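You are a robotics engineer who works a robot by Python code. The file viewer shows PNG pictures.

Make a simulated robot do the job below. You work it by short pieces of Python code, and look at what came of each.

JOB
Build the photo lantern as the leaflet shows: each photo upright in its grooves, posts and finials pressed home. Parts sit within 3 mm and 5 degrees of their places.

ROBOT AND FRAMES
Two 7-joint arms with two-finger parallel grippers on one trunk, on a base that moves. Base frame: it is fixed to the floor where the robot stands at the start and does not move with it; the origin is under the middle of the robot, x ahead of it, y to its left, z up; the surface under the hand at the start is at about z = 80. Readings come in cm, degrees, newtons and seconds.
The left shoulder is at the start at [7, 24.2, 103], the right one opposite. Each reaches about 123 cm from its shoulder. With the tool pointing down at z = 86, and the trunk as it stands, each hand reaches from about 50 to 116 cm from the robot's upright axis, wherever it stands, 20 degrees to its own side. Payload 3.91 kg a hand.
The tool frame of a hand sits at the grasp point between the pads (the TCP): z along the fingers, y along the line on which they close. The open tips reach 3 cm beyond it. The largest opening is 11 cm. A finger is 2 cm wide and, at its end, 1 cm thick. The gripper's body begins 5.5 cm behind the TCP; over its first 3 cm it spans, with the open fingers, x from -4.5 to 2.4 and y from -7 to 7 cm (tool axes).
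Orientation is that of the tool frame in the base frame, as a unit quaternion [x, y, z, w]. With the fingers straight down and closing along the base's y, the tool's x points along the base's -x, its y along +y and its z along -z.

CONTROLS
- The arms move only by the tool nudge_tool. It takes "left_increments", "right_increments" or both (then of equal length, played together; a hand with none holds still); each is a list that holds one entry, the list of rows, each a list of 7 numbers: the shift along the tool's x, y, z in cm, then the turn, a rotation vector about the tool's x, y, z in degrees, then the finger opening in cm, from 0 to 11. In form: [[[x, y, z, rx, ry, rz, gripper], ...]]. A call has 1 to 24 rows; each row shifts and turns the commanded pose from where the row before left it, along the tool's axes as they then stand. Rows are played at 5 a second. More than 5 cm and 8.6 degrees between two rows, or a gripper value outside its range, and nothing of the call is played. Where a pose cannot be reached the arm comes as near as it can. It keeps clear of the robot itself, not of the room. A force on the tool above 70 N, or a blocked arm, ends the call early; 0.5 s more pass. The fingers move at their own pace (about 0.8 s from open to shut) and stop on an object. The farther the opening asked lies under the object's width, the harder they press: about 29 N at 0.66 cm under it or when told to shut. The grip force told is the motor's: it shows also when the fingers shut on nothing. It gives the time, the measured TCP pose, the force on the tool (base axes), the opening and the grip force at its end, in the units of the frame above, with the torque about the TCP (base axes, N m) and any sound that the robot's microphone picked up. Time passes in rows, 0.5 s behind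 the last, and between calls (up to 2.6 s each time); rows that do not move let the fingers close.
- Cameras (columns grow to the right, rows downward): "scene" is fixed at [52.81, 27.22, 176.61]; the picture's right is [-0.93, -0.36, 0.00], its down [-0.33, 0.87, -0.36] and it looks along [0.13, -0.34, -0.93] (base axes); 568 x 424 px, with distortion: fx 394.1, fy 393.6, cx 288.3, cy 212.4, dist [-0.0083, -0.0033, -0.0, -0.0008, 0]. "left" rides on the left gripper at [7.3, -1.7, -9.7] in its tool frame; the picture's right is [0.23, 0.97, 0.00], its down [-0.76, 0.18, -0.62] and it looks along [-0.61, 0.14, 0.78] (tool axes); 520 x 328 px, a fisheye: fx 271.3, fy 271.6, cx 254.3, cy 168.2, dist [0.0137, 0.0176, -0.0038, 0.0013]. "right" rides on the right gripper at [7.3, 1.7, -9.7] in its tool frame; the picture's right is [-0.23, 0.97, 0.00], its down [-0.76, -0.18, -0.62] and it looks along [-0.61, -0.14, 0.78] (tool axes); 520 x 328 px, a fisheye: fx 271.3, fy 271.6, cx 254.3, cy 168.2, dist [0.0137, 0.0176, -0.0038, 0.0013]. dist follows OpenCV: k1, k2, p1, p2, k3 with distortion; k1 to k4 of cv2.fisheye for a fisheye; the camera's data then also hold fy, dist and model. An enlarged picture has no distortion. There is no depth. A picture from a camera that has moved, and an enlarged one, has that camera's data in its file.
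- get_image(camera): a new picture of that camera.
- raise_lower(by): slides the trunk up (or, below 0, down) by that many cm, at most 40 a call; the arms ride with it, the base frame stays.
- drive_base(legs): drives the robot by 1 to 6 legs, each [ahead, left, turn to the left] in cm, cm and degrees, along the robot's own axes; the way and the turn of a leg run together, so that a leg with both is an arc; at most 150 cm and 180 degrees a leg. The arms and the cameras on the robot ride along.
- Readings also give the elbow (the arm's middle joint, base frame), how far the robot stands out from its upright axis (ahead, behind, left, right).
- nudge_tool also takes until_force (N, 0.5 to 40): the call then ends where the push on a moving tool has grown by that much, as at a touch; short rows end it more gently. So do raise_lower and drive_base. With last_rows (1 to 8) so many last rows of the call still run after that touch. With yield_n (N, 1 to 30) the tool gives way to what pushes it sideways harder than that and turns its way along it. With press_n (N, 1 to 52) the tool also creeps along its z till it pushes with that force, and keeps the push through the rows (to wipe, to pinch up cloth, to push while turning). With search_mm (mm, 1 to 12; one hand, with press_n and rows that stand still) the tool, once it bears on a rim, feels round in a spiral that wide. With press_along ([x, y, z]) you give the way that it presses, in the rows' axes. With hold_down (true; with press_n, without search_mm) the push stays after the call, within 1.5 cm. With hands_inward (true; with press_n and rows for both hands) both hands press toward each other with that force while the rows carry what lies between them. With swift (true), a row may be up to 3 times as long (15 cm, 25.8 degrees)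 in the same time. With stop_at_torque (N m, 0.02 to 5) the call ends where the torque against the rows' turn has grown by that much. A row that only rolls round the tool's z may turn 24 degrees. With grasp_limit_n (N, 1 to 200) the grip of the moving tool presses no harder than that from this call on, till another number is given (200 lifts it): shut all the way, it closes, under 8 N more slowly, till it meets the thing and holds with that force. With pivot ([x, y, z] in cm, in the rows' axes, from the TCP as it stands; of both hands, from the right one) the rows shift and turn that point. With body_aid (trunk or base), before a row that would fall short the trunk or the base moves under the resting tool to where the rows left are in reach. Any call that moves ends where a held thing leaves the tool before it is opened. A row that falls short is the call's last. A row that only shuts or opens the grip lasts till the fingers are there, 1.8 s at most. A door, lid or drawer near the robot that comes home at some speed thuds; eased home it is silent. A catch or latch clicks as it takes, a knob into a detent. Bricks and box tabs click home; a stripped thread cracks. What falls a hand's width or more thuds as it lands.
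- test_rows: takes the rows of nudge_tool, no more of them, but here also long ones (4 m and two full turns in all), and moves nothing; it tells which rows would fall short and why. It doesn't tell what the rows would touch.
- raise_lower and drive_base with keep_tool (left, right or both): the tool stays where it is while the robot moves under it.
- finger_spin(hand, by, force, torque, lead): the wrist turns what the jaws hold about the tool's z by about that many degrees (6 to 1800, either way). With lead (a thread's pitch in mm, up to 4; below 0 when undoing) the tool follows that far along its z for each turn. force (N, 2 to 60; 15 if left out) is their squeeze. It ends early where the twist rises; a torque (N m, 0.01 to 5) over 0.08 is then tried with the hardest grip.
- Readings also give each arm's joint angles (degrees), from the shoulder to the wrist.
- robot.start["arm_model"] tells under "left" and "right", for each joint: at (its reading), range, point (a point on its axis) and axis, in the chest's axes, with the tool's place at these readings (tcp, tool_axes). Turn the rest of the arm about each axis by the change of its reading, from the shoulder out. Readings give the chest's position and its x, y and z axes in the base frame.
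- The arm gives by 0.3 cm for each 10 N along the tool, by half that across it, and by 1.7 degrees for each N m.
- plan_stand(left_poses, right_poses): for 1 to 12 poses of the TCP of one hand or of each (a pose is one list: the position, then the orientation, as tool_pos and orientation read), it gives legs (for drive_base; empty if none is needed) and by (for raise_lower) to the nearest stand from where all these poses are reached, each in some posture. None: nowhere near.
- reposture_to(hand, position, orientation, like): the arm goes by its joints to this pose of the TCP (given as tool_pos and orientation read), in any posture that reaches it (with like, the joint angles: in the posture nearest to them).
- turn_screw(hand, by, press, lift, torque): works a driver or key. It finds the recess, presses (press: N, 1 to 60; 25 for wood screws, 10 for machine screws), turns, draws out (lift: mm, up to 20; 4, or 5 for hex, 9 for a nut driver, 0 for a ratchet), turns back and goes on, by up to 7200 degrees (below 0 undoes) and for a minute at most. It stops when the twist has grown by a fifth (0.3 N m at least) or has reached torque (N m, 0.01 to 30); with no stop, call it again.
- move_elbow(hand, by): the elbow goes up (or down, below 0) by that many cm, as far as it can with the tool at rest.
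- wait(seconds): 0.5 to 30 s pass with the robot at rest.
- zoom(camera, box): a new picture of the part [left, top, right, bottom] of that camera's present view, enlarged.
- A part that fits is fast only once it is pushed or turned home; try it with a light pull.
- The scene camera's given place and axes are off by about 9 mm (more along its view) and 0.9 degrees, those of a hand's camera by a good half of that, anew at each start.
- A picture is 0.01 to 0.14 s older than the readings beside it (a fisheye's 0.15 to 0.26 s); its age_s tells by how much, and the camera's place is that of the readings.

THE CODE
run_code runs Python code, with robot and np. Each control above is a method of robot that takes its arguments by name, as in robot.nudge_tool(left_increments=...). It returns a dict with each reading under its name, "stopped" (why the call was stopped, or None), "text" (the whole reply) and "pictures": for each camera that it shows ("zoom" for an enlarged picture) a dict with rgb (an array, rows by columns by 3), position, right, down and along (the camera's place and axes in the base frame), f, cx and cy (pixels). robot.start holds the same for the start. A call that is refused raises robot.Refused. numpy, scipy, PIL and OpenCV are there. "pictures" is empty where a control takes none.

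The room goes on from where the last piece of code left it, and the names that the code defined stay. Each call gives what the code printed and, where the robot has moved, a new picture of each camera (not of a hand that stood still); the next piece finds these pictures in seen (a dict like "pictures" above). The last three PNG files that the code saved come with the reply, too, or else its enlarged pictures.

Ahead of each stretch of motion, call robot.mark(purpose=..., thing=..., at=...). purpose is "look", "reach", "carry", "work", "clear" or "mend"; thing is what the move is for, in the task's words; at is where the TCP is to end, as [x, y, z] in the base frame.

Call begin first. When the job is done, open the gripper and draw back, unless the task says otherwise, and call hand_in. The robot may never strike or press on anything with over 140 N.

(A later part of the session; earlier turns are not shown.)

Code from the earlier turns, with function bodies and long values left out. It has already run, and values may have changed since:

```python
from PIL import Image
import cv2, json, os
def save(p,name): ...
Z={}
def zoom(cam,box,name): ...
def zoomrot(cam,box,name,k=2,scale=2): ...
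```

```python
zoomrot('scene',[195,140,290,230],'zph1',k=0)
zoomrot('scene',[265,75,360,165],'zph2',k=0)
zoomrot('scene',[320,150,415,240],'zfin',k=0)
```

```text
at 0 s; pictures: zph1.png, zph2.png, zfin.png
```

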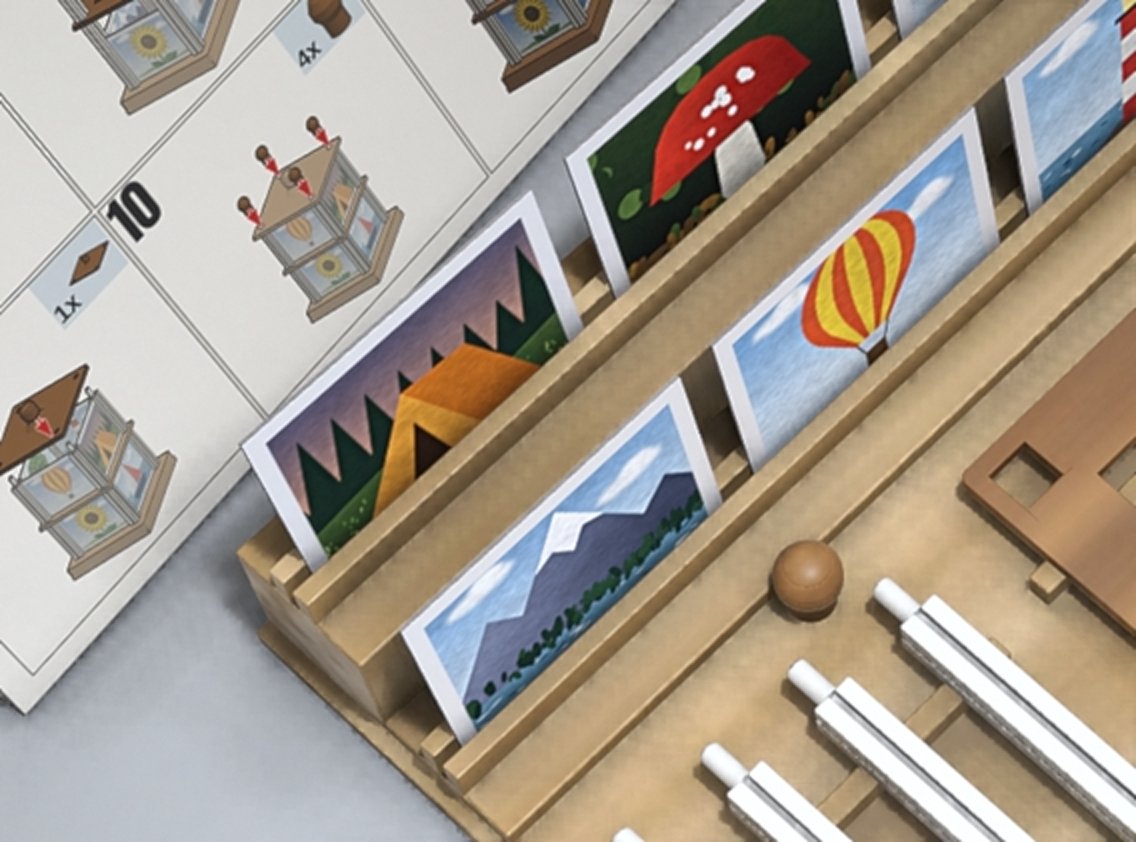

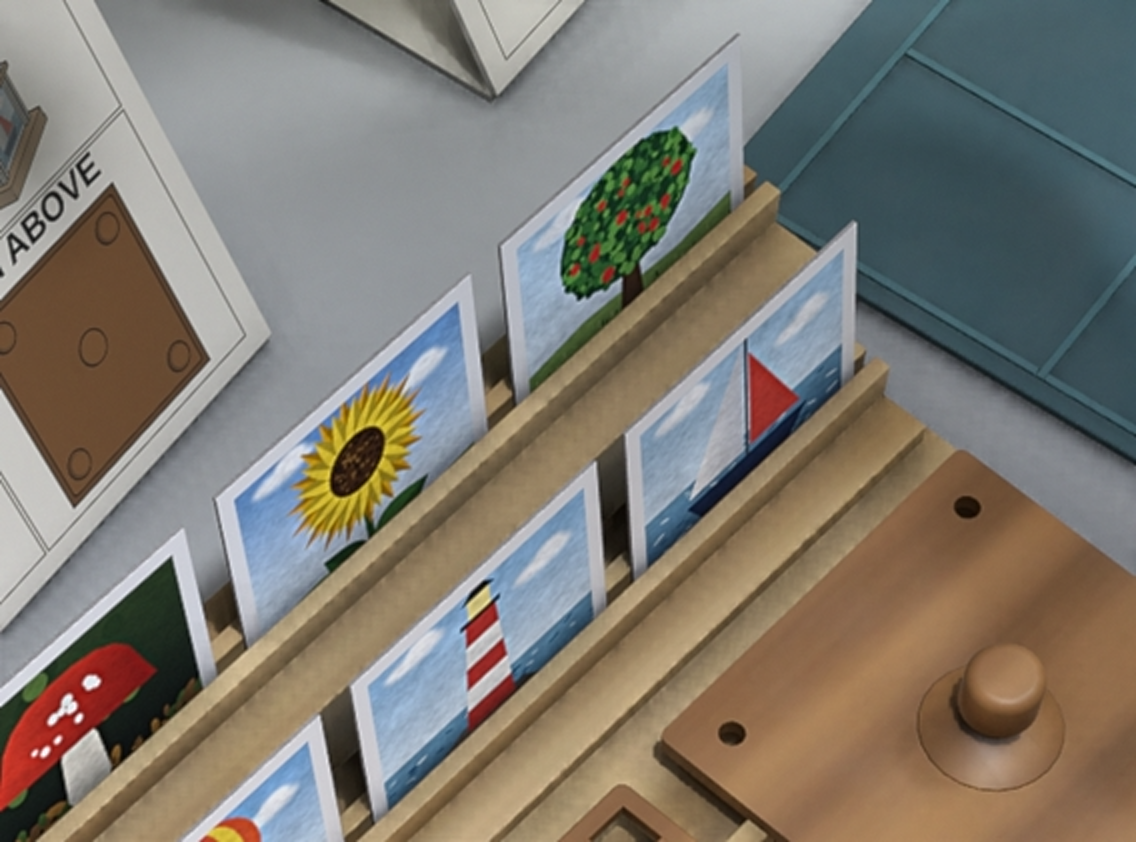

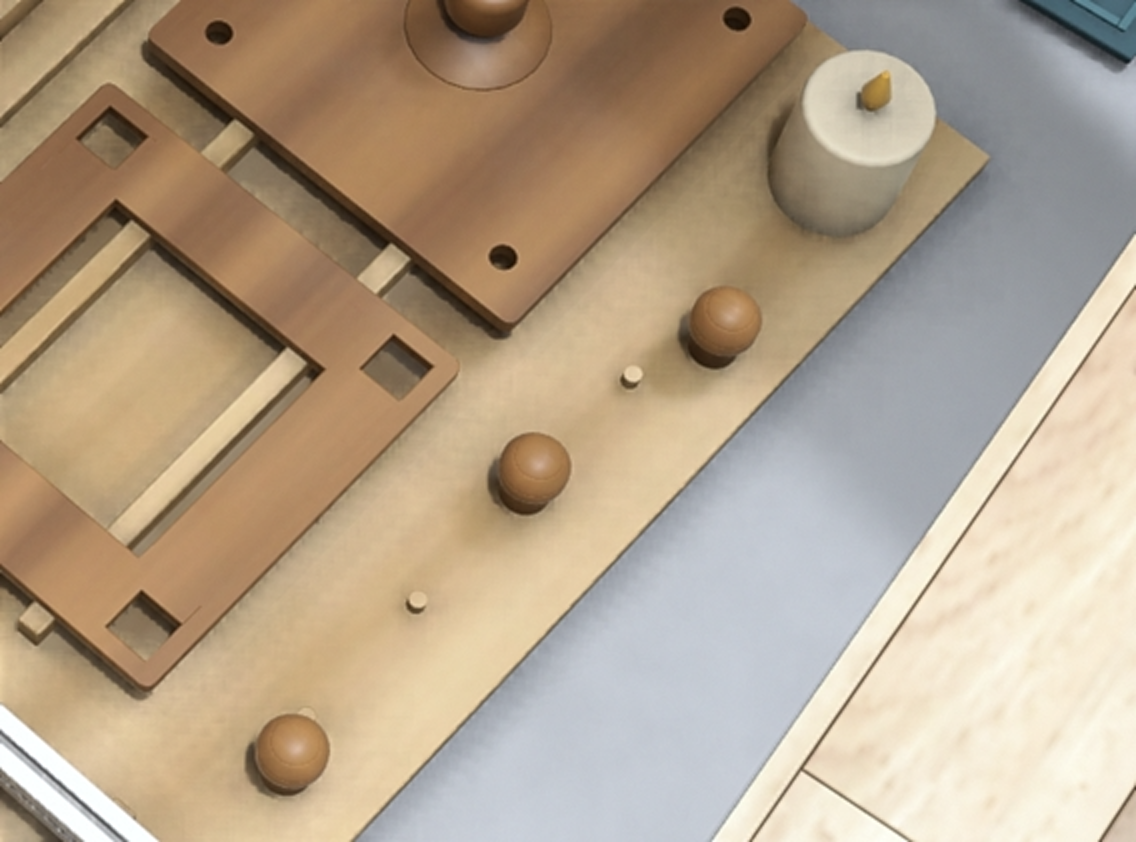

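```python
np.set_printoptions(precision=2,suppress=True,linewidth=160)
def ray(p,u,v,s=1):
    if s!=1: u=(u+0.5)/s-0.5; v=(v+0.5)/s-0.5
    d=np.array(p['along'])+np.array(p['right'])*(u-p['cx'])/p['f']+np.array(p['down'])*(v-p['cy'])/p['f']
    return np.array(p['position'],float),d/np.linalg.norm(d)
def onz(p,u,v,z,s=1):
    o,d=ray(p,u,v,s); return o+d*(z-o[2])/d[2]
def proj(p,X,s=1):
    d=np.array(X)-np.array(p['position']); w=d@np.array(p['along'])
    u=p['cx']+p['f']*(d@np.array(p['right']))/w; v=p['cy']+p['f']*(d@np.array(p['down']))/w
    return np.array([(u+0.5)*s-0.5,(v+0.5)*s-0.5])
p=Z['zbase']
print({k:v for k,v in p.items() if k!='rgb'})
H=[onz(p,u,v,82,2) for u,v in [(414,167),(796,266),(685,672),(288,565)]]
for i in range(4): 
    d=H[(i+1)%4]-H[i]; print(H[i],np.linalg.norm(d),np.degrees(np.arctan2(d[1],d[0])))
print('center',onz(p,546,413,82,2), np.linalg.norm(onz(p,471,413,82,2)-onz(p,621,413,82,2)))
C=[onz(p,u,v,82,2) for u,v in [(366,77),(889,211),(742,775),(189,625)]]
for i in range(4): 
    d=C[(i+1)%4]-C[i]; print(C[i],np.linalg.norm(d),np.degrees(np.arctan2(d[1],d[0])))
p=Z['zposts']
for a,b in [((200,320),(697,781)),((288,236),(785,688)),((375,153),(872,596)),((461,72),(957,506))]:
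    A=onz(p,*a,82.3,2);B=onz(p,*b,82.3,2); d=A-B
    print('post',A,B,np.linalg.norm(d),np.degrees(np.arctan2(d[1],d[0])))
print('w',np.linalg.norm(onz(p,681,727,82.6,2)-onz(p,645,766,82.6,2)))
p=Z['zframe']
F=[onz(p,u,v,81.6,2) for u,v in [(531,195),(831,438),(563,713),(260,455)]]
for i in range(4): 
    d=F[(i+1)%4]-F[i]; print('frame',F[i],np.linalg.norm(d),np.degrees(np.arctan2(d[1],d[0])))
p=Z['zlid']
F=[onz(p,u,v,81.6,2) for u,v in [(477,133),(760,346),(525,585),(241,360)]]
for i in range(4): 
    d=F[(i+1)%4]-F[i]; print('lid',F[i],np.linalg.norm(d),np.degrees(np.arctan2(d[1],d[0])))
print('candle',onz(p,891,435,85,2),onz(p,857,503,80.5,2))
p=Z['zph1']
for a,b in [((402,632),(680,378)),((713,347),(974,108))]:
    A=onz(p,*a,88,2);B=onz(p,*b,88,2); d=A-B
    print('ph',A,B,np.linalg.norm(d),np.degrees(np.arctan2(d[1],d[0])))
for a,b in [((242,446),(531,192))]:
    A=onz(p,*a,92,2);B=onz(p,*b,92,2); d=A-B
    print('ph',A,B,np.linalg.norm(d),np.degrees(np.arctan2(d[1],d[0])))
```

```text
{'position': array([ 52.81,  27.22, 176.61]), 'right': array([-0.93, -0.36,  0.  ]), 'down': array([-0.33,  0.87, -0.36]), 'along': array([ 0.13, -0.34, -0.93]), 'f': 1740.8, 'cx': 475.0, 'cy': -232.6, 'age_s': 0.129}
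[72.99 15.39 82.  ] 10.782054987770765 -173.40667177684674
[62.28 14.15 82.  ] 10.76311835965651 96.40235080016456
[61.08 24.84 82.  ] 10.788016482524508 6.658394521126533
[71.79 26.09 82.  ] 10.77539085874359 -83.62909384716528
center [67.03 20.11 82.  ] 3.9826132205285454
[75.23 13.59 82.  ] 14.86148744458179 -173.36173074797185
[60.47 11.87 82.  ] 14.86845009684653 96.65444577948578
[58.75 26.64 82.  ] 14.912653827925775 6.688830056967504
[73.56 28.38 82.  ] 14.881683312693735 -83.54254159156785
post [73.76  0.91 82.3 ] [56.87  7.88 82.3 ] 18.268861213489206 -22.41615720844202
post [72.47 -2.17 82.3 ] [55.58  4.77 82.3 ] 18.261245612330082 -22.345315097602693
post [71.17 -5.27 82.3 ] [54.28  1.64 82.3 ] 18.2516786381159 -22.25675520335223
post [69.85 -8.36 82.3 ] [52.98 -1.47 82.3 ] 18.218016880242832 -22.203664200247825
w 1.3827285185465998
frame [ 63.25 -23.2   81.6 ] 10.713724924219958 157.85474242803932
frame [ 53.33 -19.16  81.6 ] 10.804400592627012 67.61803570031401
frame [57.44 -9.17 81.6 ] 10.772698986170399 -22.143591701089488
frame [ 67.42 -13.23  81.6 ] 10.805118375795441 -112.69467520866989
lid [ 57.37 -37.54  81.6 ] 10.7769205372873 158.0297758309022
lid [ 47.38 -33.51  81.6 ] 10.804388248065331 67.38206032631071
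lid [ 51.53 -23.53  81.6 ] 10.775423439125902 -22.114271230781476
lid [ 61.52 -27.59  81.6 ] 10.777282324655614 -112.61142815819392
candle [ 43.35 -29.89  85.  ] [ 43.22 -30.16  80.5 ]
ph [79.96 -0.59 88.  ] [76.05 -9.9  88.  ] 10.09920813285642 67.21207116350621
ph [ 75.58 -11.06  88.  ] [ 71.69 -20.36  88.  ] 10.08356022334817 67.28048095569456
ph [84.6  -2.51 92.  ] [ 80.68 -11.78  92.  ] 10.058684396557949 67.10248278685441
at 0 s; pictures: none, as the robot has not moved
```

```python
zoomrot('scene',[0,0,568,424],'zall',k=0)
zoomrot('left',[0,0,520,328],'zleft',k=0)
zoomrot('right',[200,0,400,60],'zback',k=0)
p=Z['zall']
```

```text
at 0 s; pictures: zall.png, zleft.png, zback.png
```

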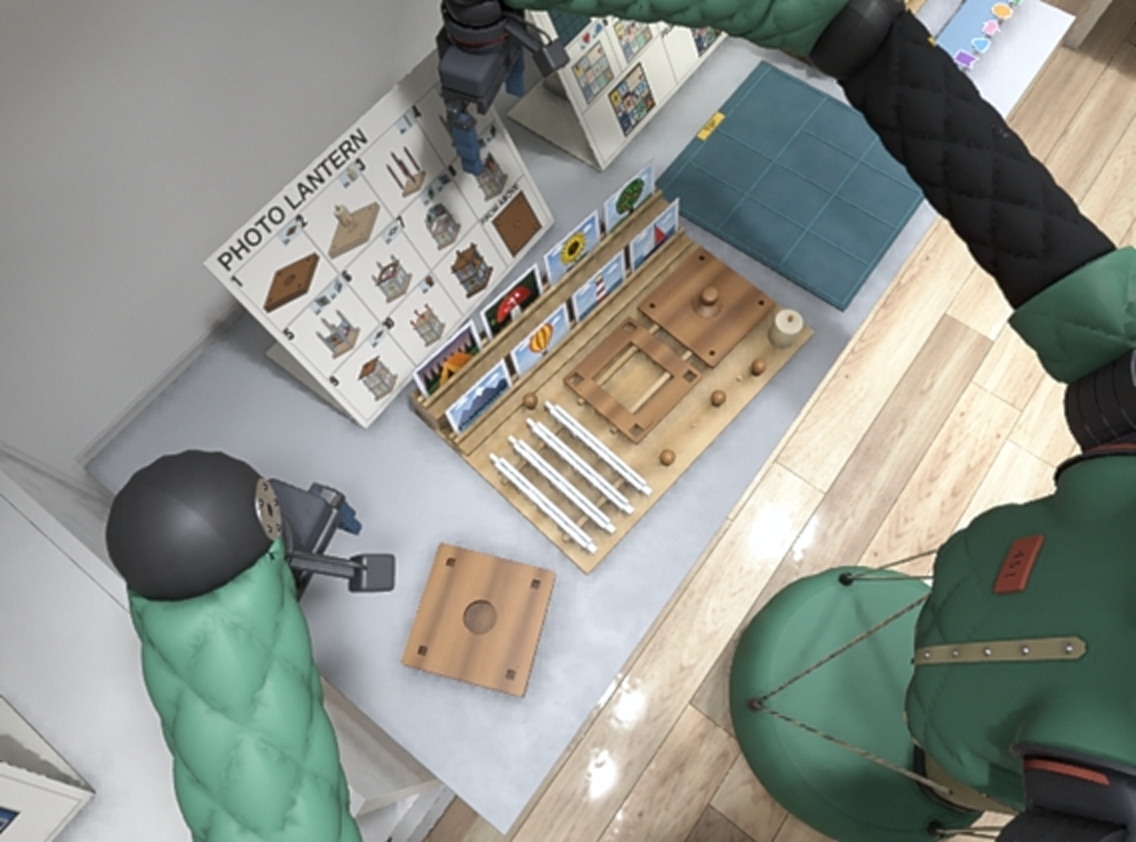

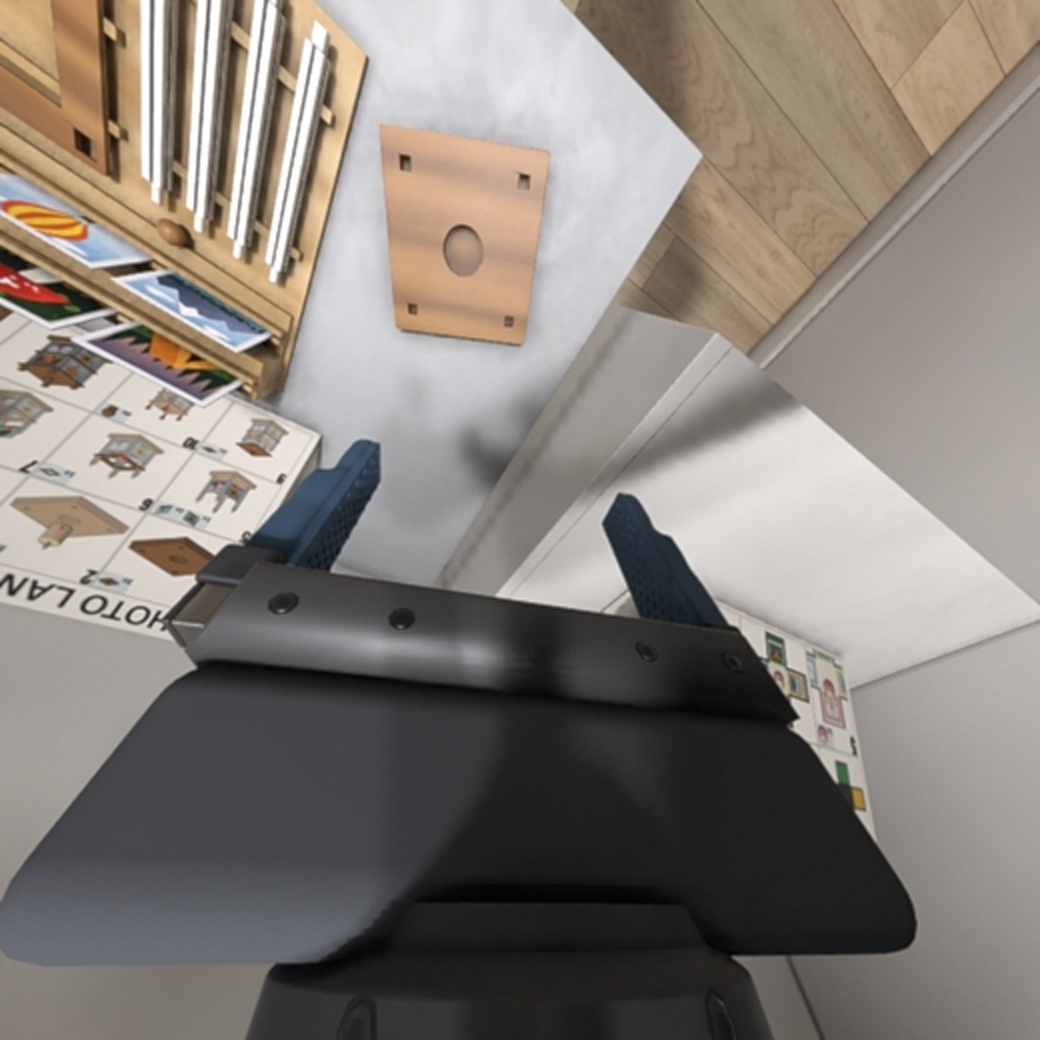

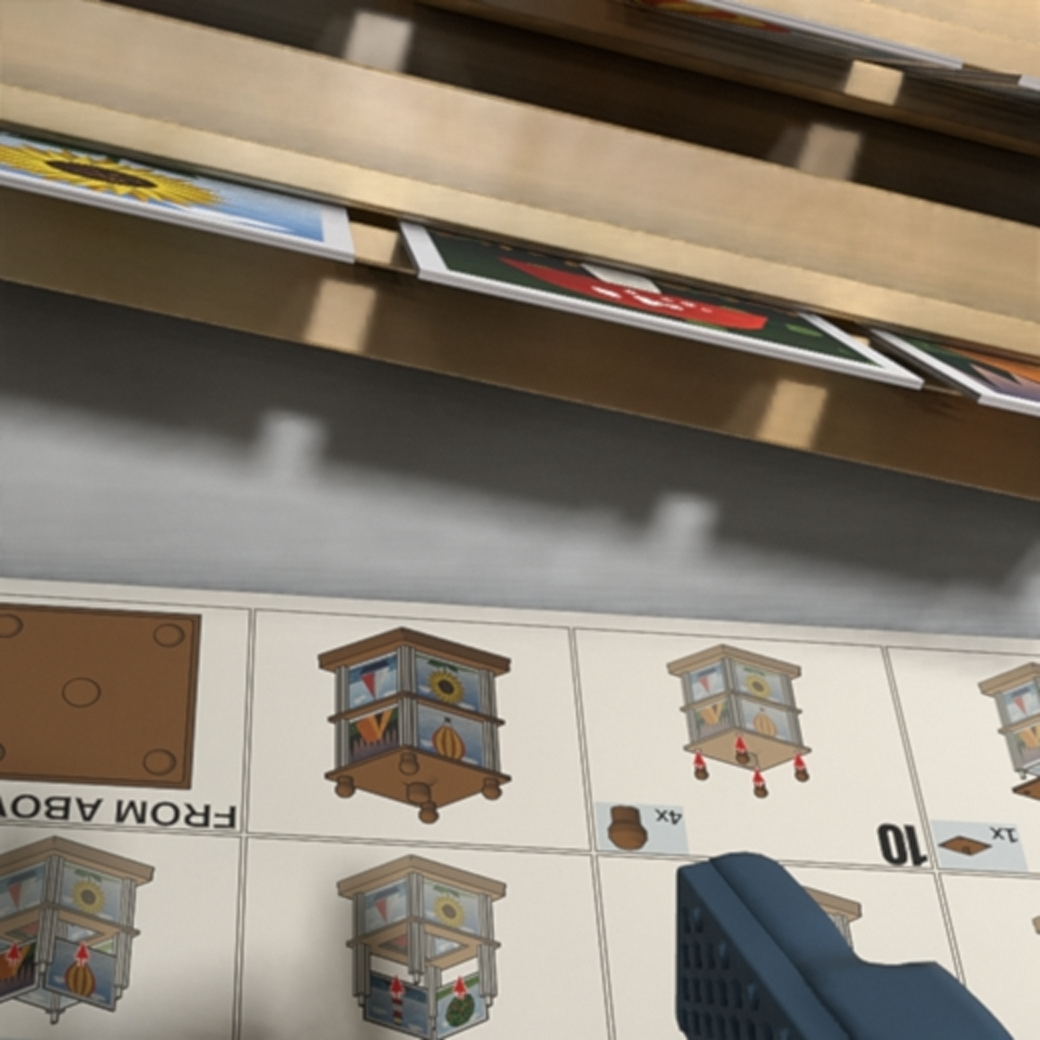

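```python
from scipy.spatial.transform import Rotation as Rot
for c in ['left','right','scene']:
    p=robot.start['pictures'][c]
    print(c,{k:(v.tolist() if hasattr(v,'tolist') else v) for k,v in p.items() if k!='rgb'})
print(robot.start['left_tool_pos'],robot.start['left_orientation'],type(robot.start['left_orientation']))
zoomrot('left',[170,0,290,40],'Lbase',k=0)
zoomrot('left',[0,0,130,110],'Lph',k=0)
r=robot.get_image(camera='left'); print(r.keys(), r['text'])
r=robot.test_rows(right_increments=[[[41,-2,24,0,0,0,7]]]); print(r['text'])
```

```text
left {'position': [69.57, 23.27, 124.88], 'right': [-0.2274, 0.9738, -0.0], 'down': [0.7625, 0.1781, 0.6221], 'along': [0.6058, 0.1414, -0.783], 'f': 271.3, 'cx': 254.3, 'cy': 168.2, 'fy': 271.6, 'dist': [0.0137, 0.0176, -0.0038, 0.0013], 'model': 'fisheye', 'age_s': 0.225}
right {'position': [76.81, -26.53, 121.37], 'right': [0.2279, 0.9737, -0.0007], 'down': [0.7626, -0.178, 0.622], 'along': [0.6054, -0.1422, -0.783], 'f': 271.3, 'cx': 254.3, 'cy': 168.2, 'fy': 271.6, 'dist': [0.0137, 0.0176, -0.0038, 0.0013], 'model': 'fisheye', 'age_s': 0.252}
scene {'position': [52.81, 27.22, 176.61], 'right': [-0.9339, -0.3576, 0.0], 'down': [-0.3334, 0.8706, -0.3618], 'along': [0.1294, -0.3379, -0.9323], 'f': 394.1, 'cx': 288.3, 'cy': 212.4, 'fy': 393.6, 'dist': [-0.0083, -0.0033, -0.0, -0.0008, 0.0], 'model': 'radial', 'age_s': 0.129}
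[77.0, 25.17, 115.24] [0.0, 1.0, 0.0, -0.001] <class 'list'>
dict_keys(['stopped', 'text', 'taken', 'pictures']) taken
right hand would fall short: row 1 (row 1: joint 4 at its end (1 is at the shoulder); short by 3.1 cm and 0.0 degrees; the last pose is in reach with the trunk moved by -15.0 cm; with body_aid the robot looks for a place from which the rows are in reach)
at 0 s; pictures: scene, Lbase.png, Lph.png
```

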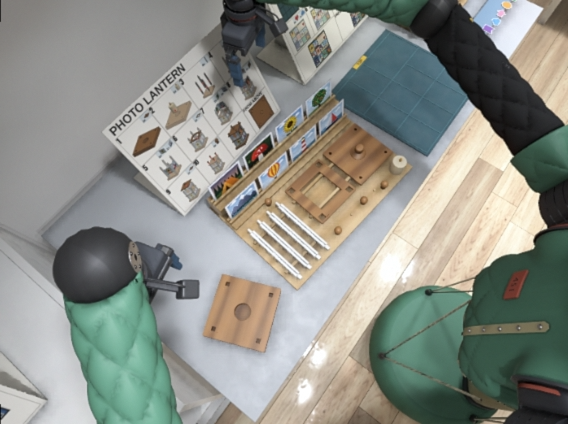

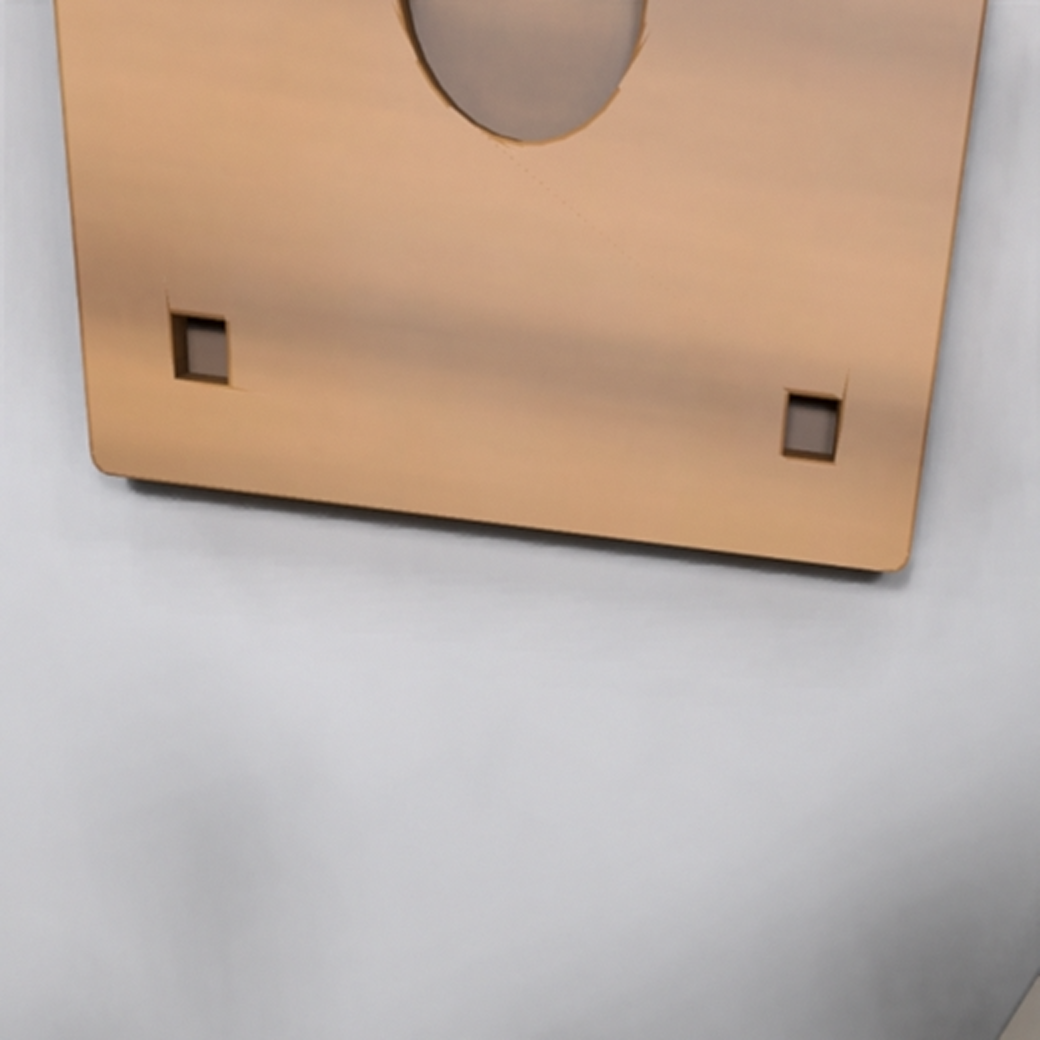

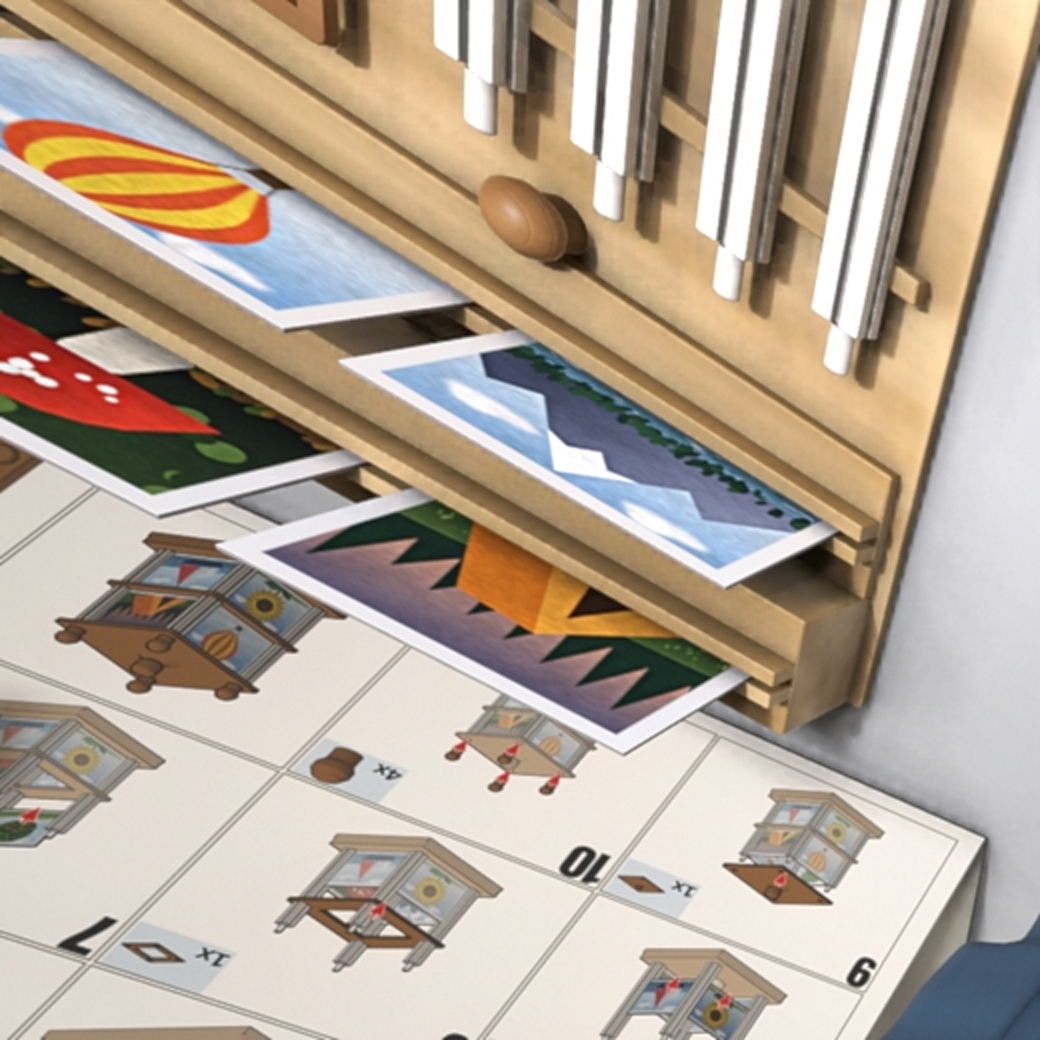

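```python
from scipy.optimize import least_squares
AM=robot.start['arm_model']
def fk(hand,q,chest=np.array([1.9,0,102.4])):
    m=AM[hand]; R=np.eye(3); t=np.zeros(3); pts=[]
    for i in range(7):
        a=np.array(m['axis'][i]); a=a/np.linalg.norm(a); p=np.array(m['point'][i])
        pts.append(R@p+t+chest)
        Ri=Rot.from_rotvec(a*np.radians(q[i]-m['at'][i])).as_matrix()
        t=R@(p-Ri@p)+t; R=R@Ri
    return R@np.array(m['tcp'])+t+chest, R@np.array(m['tool_axes']).T, np.array(pts)
def ik(hand,pos,R,q0,chest,w=0.01):
    lo,hi=np.array(AM[hand]['range']).T
    def f(q):
        p,Rr,_=fk(hand,q,chest)
        return np.r_[p-pos,Rot.from_matrix(R.T@Rr).as_rotvec()*57.3,w*(q-q0), w*0.5*(q-(lo+hi)/2)]
    s=least_squares(f,np.clip(q0,lo+1,hi-1),bounds=(lo,hi))
    return s.x,np.linalg.norm(f(s.x)[:6])
def Rz(d): return Rot.from_euler('z',d,degrees=True).as_matrix()
def Ry(d): return Rot.from_euler('y',d,degrees=True).as_matrix()
def Rx(d): return Rot.from_euler('x',d,degrees=True).as_matrix()
R0=np.diag([-1.,1,-1])
def down(yaw): return Rz(yaw)@R0
poses=[('candle',[43.3,-30,87],down(-22)),('candle2',[67,20,88],down(0)),
 ('post',[67,2,84],down(-22.3)),('ins far L',[69.6,26,94],Rz(6.6)@Ry(-90)@R0),('ins near R',[60,14,94],Rz(6.6)@Ry(-90)@R0),('ins near L',[59,24.6,94],Rz(6.6)@Ry(-90)@R0),
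 ('ph+',[78,-5,90],Rz(-22.3)@Ry(10)@down(90)),('ph-',[78,-5,90],Rz(-22.3)@Ry(10)@down(-90)),
 ('ph2+',[68,-41,94],Rz(-22.3)@Ry(10)@down(90)),('ph2-',[68,-41,94],Rz(-22.3)@Ry(10)@down(-90)),
 ('i0',[67,25,109],down(6.6)),('i90',[72,20,109],down(96.6)),('i-90',[72,20,109],down(-83.4)),('i180',[67,15,109],down(-173.4)),('i180b',[67,25,109],down(-173.4))]
for tz,tx in [(0,0),(25,0),(25,-8)]:
    print('trunk',tz,'x',tx)
    q=np.array(AM['right']['at']); ch=np.array([1.9+tx,0,102.4+tz])
    for n,p,R in poses:
        best=None
        for j7 in [-120,0,120]:
            q0=np.array(AM['right']['at']); q0[6]=j7
            qq,e=ik('right',np.array(p),R,q0,ch)
            if best is None or e+0.001*abs(qq[6])<best[1]+0.001*abs(best[0][6]): best=(qq,e)
        qq,e=best
        print('  %-10s'%n,np.round(qq).astype(int),'err %.1f'%e,'elbow',np.round(fk('right',qq,ch)[2][3]))
```

```text
trunk 0 x 0
  candle     [ 74  74 -68 144 -85  98 -89] err 3.1 elbow [ 25. -75.  99.]
  candle2    [ 87   9 -83  98 -91  97 -92] err 0.0 elbow [ 62. -29. 101.]
  post       [ 81  28 -80 112 -95  98 -75] err 0.0 elbow [ 57. -47.  96.]
  ins far L  [ 121   -9 -125  111 -154   93  -45] err 0.0 elbow [ 54. -12. 128.]
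  ins near R [ 125   -3 -127  131 -155  103  -38] err 0.0 elbow [ 53. -18. 132.]
  ins near L [ 126  -13 -123  122 -147  102  -38] err 0.0 elbow [ 51.  -9. 132.]
  ph+        [ 108   30 -109   95  -64   81  172] err 0.1 elbow [ 54. -48. 117.]
  ph-        [ 84  30 -76  95 -84 102  -2] err 0.0 elbow [ 56. -49.  99.]
  ph2+       [ 82  66 -70 109 -79 108 157] err 0.0 elbow [ 33. -72. 101.]
  ph2-       [ 79  66 -66 109 -80 109 -22] err 0.0 elbow [ 33. -72. 100.]
  i0         [ 100    2  -75   86  -80  106 -100] err 0.0 elbow [ 61. -23. 114.]
  i90        [102   7 -79  85 -78 104 164] err 0.0 elbow [ 60. -27. 115.]
  i-90       [ 99   6 -75  85 -81 107 -16] err 0.0 elbow [ 61. -26. 113.]
  i180       [ 98  12 -73  96 -79 108  80] err 0.0 elbow [ 61. -32. 112.]
  i180b      [100   2 -75  86 -80 106  80] err 0.0 elbow [ 61. -23. 113.]
trunk 25 x 0
  candle     [  53   73  -85  141 -120   80  -88] err 0.0 elbow [ 24. -75. 116.]
  candle2    [  72    9  -92   94 -107   86  -95] err 0.0 elbow [ 59. -29. 111.]
  post       [  73   27  -97  105 -109   80  -77] err 0.0 elbow [ 55. -46. 113.]
  ins far L  [ 103  -21 -142  100 -161   98  -31] err 0.0 elbow [ 57.  -3. 136.]
  ins near R [ 105  -19 -147  119 -161  110  -21] err 0.0 elbow [ 57.  -5. 138.]
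  ins near L [ 102  -23 -140  110 -158  109  -30] err 0.0 elbow [ 56.  -1. 135.]
  ph+        [  64   29  -74   92 -102   95  172] err 0.0 elbow [ 52. -47. 107.]
  ph-        [ 70  30 -83  92 -97  89  -7] err 0.0 elbow [ 54. -48. 112.]
  ph2+       [ 65  66 -76 108 -93  90 153] err 0.0 elbow [ 31. -72. 118.]
  ph2-       [ 66  66 -77 108 -93  89 -27] err 0.0 elbow [ 31. -72. 118.]
  i0         [ 85   4 -85  93 -94  95 -98] err 0.0 elbow [ 62. -25. 124.]
  i90        [ 84   9 -83  91 -96  97 166] err 0.0 elbow [ 62. -29. 123.]
  i-90       [ 85   9 -84  91 -94  95 -14] err 0.0 elbow [ 62. -29. 124.]
  i180       [ 84  15 -84 102 -94  96  81] err 0.0 elbow [ 61. -34. 123.]
  i180b      [ 85   4 -85  93 -94  95  82] err 0.0 elbow [ 62. -25. 124.]
trunk 25 x -8
  candle     [  57   68  -83  132 -115   81  -93] err 0.0 elbow [ 20. -73. 115.]
  candle2    [  73    7  -91   83 -105   85 -104] err 0.0 elbow [ 52. -27. 113.]
  post       [  68   25  -88   94 -110   84  -87] err 0.0 elbow [ 47. -43. 109.]
  ins far L  [ 101  -18 -143   92 -164   90  -34] err 0.0 elbow [ 50.  -5. 135.]
  ins near R [ 105  -15 -147  112 -164  102  -25] err 1.0 elbow [ 50.  -9. 139.]
  ins near L [ 104  -22 -143  104 -160  100  -29] err 0.0 elbow [ 48.  -2. 137.]
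  ph+        [ 71  25 -81  78 -97  90 165] err 0.0 elbow [ 48. -44. 112.]
  ph-        [ 72  25 -83  78 -95  89 -15] err 0.0 elbow [ 48. -44. 113.]
  ph2+       [ 67  59 -76  96 -93  91 148] err 0.0 elbow [ 29. -69. 117.]
  ph2-       [ 68  59 -77  96 -93  91 -32] err 0.0 elbow [ 29. -69. 117.]
  i0         [  86    3  -85   82  -94   94 -108] err 0.0 elbow [ 54. -23. 125.]
  i90        [ 85   6 -83  80 -96  96 156] err 0.0 elbow [ 54. -26. 123.]
  i-90       [ 86   6 -85  80 -94  94 -24] err 0.0 elbow [ 54. -27. 125.]
  i180       [ 85  13 -84  92 -94  95  72] err 0.0 elbow [ 53. -33. 124.]
  i180b      [ 86   3 -85  82 -94  94  72] err 0.0 elbow [ 54. -23. 125.]
at 0 s; pictures: none, as the robot has not moved
```

```python
def tri(obs):
    A=np.zeros((3,3));b=np.zeros(3);rs=[]
    for p,u,v,s in obs:
        o,d=ray(p,u,v,s); M=np.eye(3)-np.outer(d,d); A+=M; b+=M@o; rs.append((o,M))
    X=np.linalg.solve(A,b); return X,[round(float(np.linalg.norm(M@(X-o))),2) for o,M in rs]
print('white corner',tri([(Z['zall'],352,815,2),(Z['zleft'],718,333,2)]))
print('table corner',tri([(Z['zall'],504,834,2),(Z['zleft'],701,157,2)]), onz(Z['zall'],504,834,80,2))
print('leaflet bl',tri([(Z['zall'],365,429,2),(Z['Lph'],986,838,2)]))
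print('hole',tri([(Z['zbase'],414,167,2),(Z['Lbase'],200,347,2)]),tri([(Z['zbase'],288,565,2),(Z['Lbase'],812,427,2)]))
print('mountain',tri([(Z['zph1'],402,632,2),(Z['Lph'],725,587,2)]),tri([(Z['zph1'],680,378,2),(Z['Lph'],339,362,2)]))
print('tent',tri([(Z['zph1'],242,446,2),(Z['Lph'],625,753,2)]),tri([(Z['zph1'],531,192,2),(Z['Lph'],217,548,2)]))
print('pin',tri([(Z['zposts'],200,320,2),(Z['Lph'],836,372,2)]))
print('mush R',tri([(Z['zph2'],185,529,2),(Z['zback'],418,279,2)]),'mush L',tri([(Z['zph1'],566,158,2),(Z['zback'],922,388,2),(Z['Lph'],160,516,2)]))
for z in [100,105,110]: print('leaflet top-left at z',z,onz(Z['zall'],205,263,z,2))
print('leaflet top-left',tri([(Z['zall'],205,263,2),(Z['z_leaf_r'],452,416,1)]))
for u,v in [(80,465),(245,310)]: print('table back',onz(Z['zall'],u,v,80,2))
for u,v in [(760,364),(1040,55)]: print('left wall foot',onz(Z['zleft'],u,v,0,2))
for z in (85,90,95): print('white far corner',z,onz(Z['zleft'],1040,620,z,2),onz(Z['zleft'],718,333,z,2))
print('tray corners',[onz(Z['zall'],u,v,80.4,2) for u,v in [(586,574),(814,331)]])
```

```text
white corner (array([69.01, 42.16, 94.05]), [0.39, 0.39])
table corner (array([55.59, 40.91, 77.08]), [0.1, 0.1]) [55.57 40.59 80.  ]
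leaflet bl (array([90.37,  3.9 , 83.49]), [0.32, 0.32])
hole (array([74.08, 14.47, 78.5 ]), [0.57, 0.57]) (array([73.4, 25.9, 73.7]), [0.11, 0.11])
mountain (array([79.94,  0.05, 90.15]), [0.61, 0.61]) (array([76.4 , -9.41, 89.52]), [0.72, 0.72])
tent (array([84.4 , -1.69, 94.06]), [0.56, 0.56]) (array([ 80.89, -11.04,  93.66]), [0.72, 0.72])
pin (array([74.36,  0.73, 82.67]), [0.71, 0.71])
mush R (array([ 76.94, -23.3 ,  90.16]), [0.17, 0.17]) mush L (array([ 81.02, -13.37,  92.18]), [0.85, 0.23, 0.66])
leaflet top-left at z 100 [109.84  -3.89 100.  ]
leaflet top-left at z 105 [106.12  -1.85 105.  ]
leaflet top-left at z 110 [102.4    0.18 110.  ]
leaflet top-left (array([106.38,  -2.07, 106.27]), [1.07, 1.07])
table back [124.08  20.79  80.  ]
table back [115.42  -7.25  80.  ]
left wall foot [ 70.77 119.44   0.  ]
left wall foot [  1.62 135.42   0.  ]
white far corner 85 [ 97.55 145.41  85.  ] [68.42 47.39 85.  ]
white far corner 90 [ 94.04 130.1   90.  ] [68.56 44.37 90.  ]
white far corner 95 [ 90.53 114.79  95.  ] [68.71 41.34 95.  ]
tray corners [array([57.14, 10.48, 80.4 ]), array([ 39.26, -32.6 ,  80.4 ])]
at 0 s; pictures: none, as the robot has not moved
```

```python
RLobs=Rz(-83.4)@Ry(-30)@R0   # left: points to the right and down, camera on the low (left) side
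print(RLobs)
camL=np.array([63.3,52,113]); pLobs=camL-RLobs@np.array([7.3,-1.7,-9.7]); print(pLobs, pLobs+RLobs[:,2]*3)
poses=[('candle',[43.3,-30,87],down(0)),('candle2',[67,20,88],down(0)),
 ('post1',[64,4.5,83],Rz(-22.3)@Ry(40)@R0),('post4',[60,-4.5,83],Rz(-22.3)@Ry(40)@R0),('up',[62,4.5,100],Rz(-10)@R0),
 ('ins far L',[70.3,26,89],Rz(6.6)@Ry(-50)@R0),('ins near R',[61,14,89],Rz(6.6)@Ry(-50)@R0),('ins near L',[59.6,24.6,89],Rz(6.6)@Ry(-50)@R0),('above',[59.6,24.6,105],Rz(6.6)@Ry(-50)@R0),
 ('ph-',[78,-5,90],Rz(-22.3)@Ry(10)@down(-90)),
 ('ph2-',[68,-41,94],Rz(-22.3)@Ry(10)@down(-90)),
 ('i0',[67,25,109],down(6.6)),('i-90',[72,20,109],down(-83.4)),('i180b',[67,15,109],down(-173.4))]
for tz,tx in [(22,0),(28,0)]:
    print('trunk',tz,'x',tx)
    q=np.array(AM['right']['at']); ch=np.array([1.9+tx,0,102.4+tz])
    for n,p,R in poses:
        q,e=ik('right',np.array(p),R,q,ch)
        print('  %-10s'%n,np.round(q).astype(int),'err %.1f'%e,'elbow',np.round(fk('right',q,ch)[2][3]))
    q=np.array(AM['left']['at'])
    for t in np.linspace(0,1,6):
        Rt=R0@Rot.from_rotvec(Rot.from_matrix(R0.T@RLobs).as_rotvec()*t).as_matrix()
        q,e=ik('left',np.array([77,25,115])*(1-t)+pLobs*t,Rt,q,ch)
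    print('  left',np.round(q).astype(int),'err %.1f'%e,'elbow',np.round(fk('left',q,ch)[2][3]))
```

```text
[[-0.1   0.99  0.06]
 [ 0.86  0.11 -0.5 ]
 [-0.5   0.   -0.87]]
[ 66.27  41.1  108.25] [ 66.45  39.61 105.65]
trunk 22 x 0
  candle     [  56   74  -84  143 -116   82 -110] err 0.0 elbow [ 24. -75. 115.]
  candle2    [  72    9  -89   95 -107   90  -95] err 0.0 elbow [ 59. -29. 108.]
  post1      [ 60  26 -80  94 -76  90 -92] err 0.0 elbow [ 52. -44. 100.]
  post4      [ 58  36 -80 103 -76  90 -93] err 0.0 elbow [ 47. -53. 101.]
  up         [ 79  27 -85 116 -98  95 -82] err 0.0 elbow [ 57. -45. 116.]
  ins far L  [  83    2 -110  101 -151   82  -73] err 0.0 elbow [ 62. -23. 117.]
  ins near R [  86   11 -116  121 -154   88  -64] err 0.0 elbow [ 61. -32. 120.]
  ins near L [  88   -1 -116  112 -148   89  -60] err 0.0 elbow [ 62. -20. 121.]
  above      [ 101    1 -107  117 -134   89  -63] err 0.0 elbow [ 61. -21. 135.]
  ph-        [ 79  31 -93  93 -89  83  -6] err 0.0 elbow [ 55. -49. 116.]
  ph2-       [ 74  67 -85 109 -89  88 -27] err 0.0 elbow [ 32. -73. 118.]
  i0         [ 90   4 -87  93 -89  93 -98] err 0.0 elbow [ 62. -25. 125.]
  i-90       [ 93   9 -91  91 -86  90 -14] err 0.0 elbow [ 62. -29. 128.]
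  i180b      [ 97  15 -94 102 -84  86  80] err 0.0 elbow [ 61. -35. 131.]
  left [ 41  71 -33 114 103 -85 -47] err 0.0 elbow [ 23.  75. 112.]
trunk 28 x 0
  candle     [  52   72  -87  139 -123   78 -110] err 0.0 elbow [ 24. -75. 118.]
  candle2    [  68    9  -90   92 -111   87  -96] err 0.0 elbow [ 58. -29. 111.]
  post1      [ 57  25 -81  90 -79  88 -96] err 0.0 elbow [ 51. -43. 104.]
  post4      [ 56  35 -81  99 -79  87 -97] err 0.0 elbow [ 47. -52. 105.]
  up         [  75   27  -87  115 -103   92  -82] err 0.0 elbow [ 56. -45. 118.]
  ins far L  [  78    2 -112   97 -155   80  -72] err 0.0 elbow [ 61. -22. 119.]
  ins near R [  81   11 -118  117 -160   87  -64] err 0.0 elbow [ 61. -31. 121.]
  ins near L [  82   -1 -118  108 -153   88  -61] err 0.0 elbow [ 61. -20. 122.]
  above      [  96    0 -110  116 -139   90  -62] err 0.0 elbow [ 62. -21. 136.]
  ph-        [ 74  30 -92  91 -93  82  -7] err 0.0 elbow [ 55. -48. 118.]
  ph2-       [ 69  66 -85 107 -93  85 -27] err 0.0 elbow [ 32. -72. 122.]
  i0         [ 87   5 -90  93 -93  90 -98] err 0.0 elbow [ 62. -25. 128.]
  i-90       [ 88   9 -92  91 -91  88 -14] err 0.0 elbow [ 62. -29. 130.]
  i180b      [ 89  15 -93 102 -91  87  81] err 0.0 elbow [ 61. -35. 130.]
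  left [ 38  72 -36 113 101 -80 -50] err 0.0 elbow [ 22.  75. 117.]
at 0 s; pictures: none, as the robot has not moved
```

```python
import pickle
def unit(v): v=np.array(v,float); return v/np.linalg.norm(v)
def orth(R):
    U,_,Vt=np.linalg.svd(R); return U@Vt
def mount(hand,pitch=38.5):
    s=1 if hand=='right' else -1
    az=np.radians(13.13)*s; ph=np.radians(pitch)
    h=np.array([np.cos(az),np.sin(az),0]); rt=np.array([-np.sin(az),np.cos(az),0])
    al=-h*np.sin(ph)+np.array([0,0,1])*np.cos(ph); dn=np.cross(al,rt)
    return np.array([7.3,1.7*s,-9.7]),np.c_[rt,dn,al]
LAST=dict(robot.start); LOG=[]
def meas(hand,r=None):
    r=r or LAST
    return np.array(r[hand+'_tool_pos'],float),Rot.from_quat(r[hand+'_orientation']).as_matrix()
CMD={h:list(meas(h))+[11.0] for h in ['left','right']}
def rv(R): return np.degrees(Rot.from_matrix(R).as_rotvec())
def ex(v): return Rot.from_rotvec(np.radians(v)).as_matrix()
def dense(start,wps,blend=6.0):
    # wps: (pos,R,grip[,blend]); grip holds for the segment that leads to that point
    P=[np.array(start[0],float)]+[np.array(w[0],float) for w in wps]
    Rs=[start[1]]+[w[1] for w in wps]; G=[w[2] for w in wps]; n=len(wps)
    def at(s):
        i=min(int(s),n-1); t=s-i
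        return P[i]*(1-t)+P[i+1]*t, Rs[i]@ex(rv(Rs[i].T@Rs[i+1])*t)
    L=[max(np.linalg.norm(P[i+1]-P[i]),1e-6) for i in range(n)]
    out=[];
    bl=[0]+[(wps[i][3] if len(wps[i])>3 else blend) for i in range(n-1)]+[0]
    for i in range(n):
        a=min(0.5,bl[i]/L[i]); b=min(0.5,bl[i+1]/L[i])
        for t in np.linspace(a,1-b,30): out.append((*at(i+t*0.9999999),G[i]))
        if i<n-1 and b>0:
            c=min(0.5,bl[i+1]/L[i+1]); A=at(i+1-b); B=(P[i+1],Rs[i+1]); C=at(i+1+c)
            ra=rv(B[1].T@A[1]); rc=rv(B[1].T@C[1])
            for t in np.linspace(0,1,24)[1:-1]:
                out.append(((1-t)**2*A[0]+2*t*(1-t)*B[0]+t*t*C[0],B[1]@ex((1-t)**2*ra+t*t*rc),G[i] if t<0.5 else G[i+1]))
    out.append((P[-1],Rs[-1],G[-1]))
    return out
def cost(d,v,w):
    c=[0]
    for a,b in zip(d[:-1],d[1:]):
        c.append(c[-1]+max(np.linalg.norm(b[0]-a[0])/v,np.linalg.norm(rv(a[1].T@b[1]))/w)+1e-9)
    return np.array(c)
def profile(N,ramp):
    s=np.array([min(1,(k+1)/(ramp+1),(N-k)/(ramp+1)) for k in range(N)]); return s
def sample(d,c,N,ramp):
    s=np.cumsum(profile(N,ramp)); s=s/s[-1]*c[-1]; out=[]
    for x in s:
        i=int(np.clip(np.searchsorted(c,x),1,len(c)-1)); t=np.clip((x-c[i-1])/(c[i]-c[i-1]),0,1)
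        a,b=d[i-1],d[i]; out.append((a[0]*(1-t)+b[0]*t,a[1]@ex(rv(a[1].T@b[1])*t),b[2]))
    return out
def torows(start,ps):
    p,R=start[0],start[1]; rows=[]
    for q,S,g in ps:
        rows.append([float(x) for x in np.round(np.r_[R.T@(q-p),rv(R.T@S),g],5)]); p,R=q,S
    return rows
def plan(right=None,left=None,v=4.6,w=8.2,ramp=1,hold=0,blend=6.0):
    W={h:x for h,x in (('right',right),('left',left)) if x}
    D={h:dense(CMD[h],W[h],blend) for h in W}; C={h:cost(D[h],v,w) for h in W}
    S=max(c[-1] for c in C.values()); N=1
    while profile(N,ramp).sum()<S: N+=1
    PS={h:sample(D[h],C[h],N,ramp) for h in W}
    for h in PS: PS[h]+= [PS[h][-1]]*hold
    return PS
def status(r,hands=('right',)):
    s='t=%.1f '%r['clock']
    for h in hands:
        p,R=meas(h,r)
        s+='%s p=%s dp=%s dr=%s F=%s T=%s w=%.2f g=%.1f q=%s '%(h[0],p,p-CMD[h][0],rv(R@CMD[h][1].T),r[h+'_wrist_force'],r[h+'_ft_torque'],r[h+'_grip_width'],r[h+'_finger_force'],np.round(r[h+'_joint angles']).astype(int).tolist())
    if r['stopped']: s+='\nSTOPPED: '+str(r['stopped'])
    known=('clock','left_','right_','trunk travel','robot x','stands out','chest')
    extra=[l for l in r['text'].split('\n') if l.strip() and not l.startswith(known)]
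    print(s,('| '+' / '.join(extra)) if extra else '')
def test(right=None,left=None,**k):
    PS=plan(right,left,**k); N=len(next(iter(PS.values())))
    if N>24: PS={h:[x[int(round(i))] for i in np.linspace(0,N-1,24)] for h,x in PS.items()}
    r=robot.test_rows(**{h+'_increments':[torows(CMD[h],PS[h])] for h in PS}); print(N,'rows:',r['text'])
def play(PS,quiet=False,**opt):
    global LAST
    N=len(next(iter(PS.values()))); nc=int(np.ceil(N/24)); idx=np.linspace(0,N,nc+1).round().astype(int)
    for a,b in zip(idx[:-1],idx[1:]):
        r=robot.nudge_tool(**{h+'_increments':[torows(CMD[h],PS[h][a:b])] for h in PS},**opt)
        LAST=r; LOG.append({k:v for k,v in r.items() if k!='pictures'})
        for h in PS: CMD[h]=list(PS[h][b-1])
        if not quiet or r['stopped']: status(r,tuple(PS))
        if r['stopped'] or opt.get('press_n') or opt.get('yield_n'):
            for h in PS: CMD[h][0],CMD[h][1]=meas(h,r)
            if r['stopped']: break
    return r
def go(right=None,left=None,v=4.6,w=8.2,ramp=1,hold=0,blend=6.0,**opt):
    return play(plan(right,left,v,w,ramp,hold,blend),**opt)
# views
VIEWS={}
def shot(cam,box,name,show=False,k=0,scale=2):
    p=robot.zoom(camera=cam,box=[int(round(x)) for x in box])['pictures']['zoom']
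    p=dict(p); p['cam']=cam; p['t']=len(LOG)
    if cam!='scene': p['tool']=meas(cam)
    Z[name]=p; VIEWS[name]=p
    if show: disp(p['rgb'],name,k,scale)
    return p
def disp(im,name,k=0,scale=2):
    im=np.ascontiguousarray(np.rot90(np.asarray(im),k))
    if scale!=1: im=cv2.resize(im,None,fx=scale,fy=scale,interpolation=cv2.INTER_CUBIC)
    Image.fromarray(im).save(name+'.png')
for n,p in Z.items():
    p['cam']='scene' if abs(p['position'][2]-176.61)<0.01 else ('left' if p['position'][1]>0 else 'right'); p['t']=0
    if p['cam']!='scene': p['tool']=meas(p['cam'])
for h in ['left','right']:
    c,M=mount(h); p,R=meas(h); pic=robot.start['pictures'][h]
    print(h,R.T@(pic['position']-p),rv((R@M).T@orth(np.c_[pic['right'],pic['down'],pic['along']])))
# the fingers as the hand cameras see them, for the mounts' offsets
shot('right',[60,115,170,225],'Rf_a',True); shot('right',[330,75,440,185],'Rf_b',True)
shot('scene',[205,5,300,100],'S_rf0',True)
shot('left',[80,80,180,180],'Lf_a'); shot('left',[320,120,420,220],'Lf_b')
```

```text
left [ 7.45 -1.9  -9.63] [-0.08 -0.01 -0.03]
right [ 7.43  1.53 -9.75] [ 0.18  0.08 -0.03]
at 0 s; pictures: Rf_a.png, Rf_b.png, S_rf0.png
```

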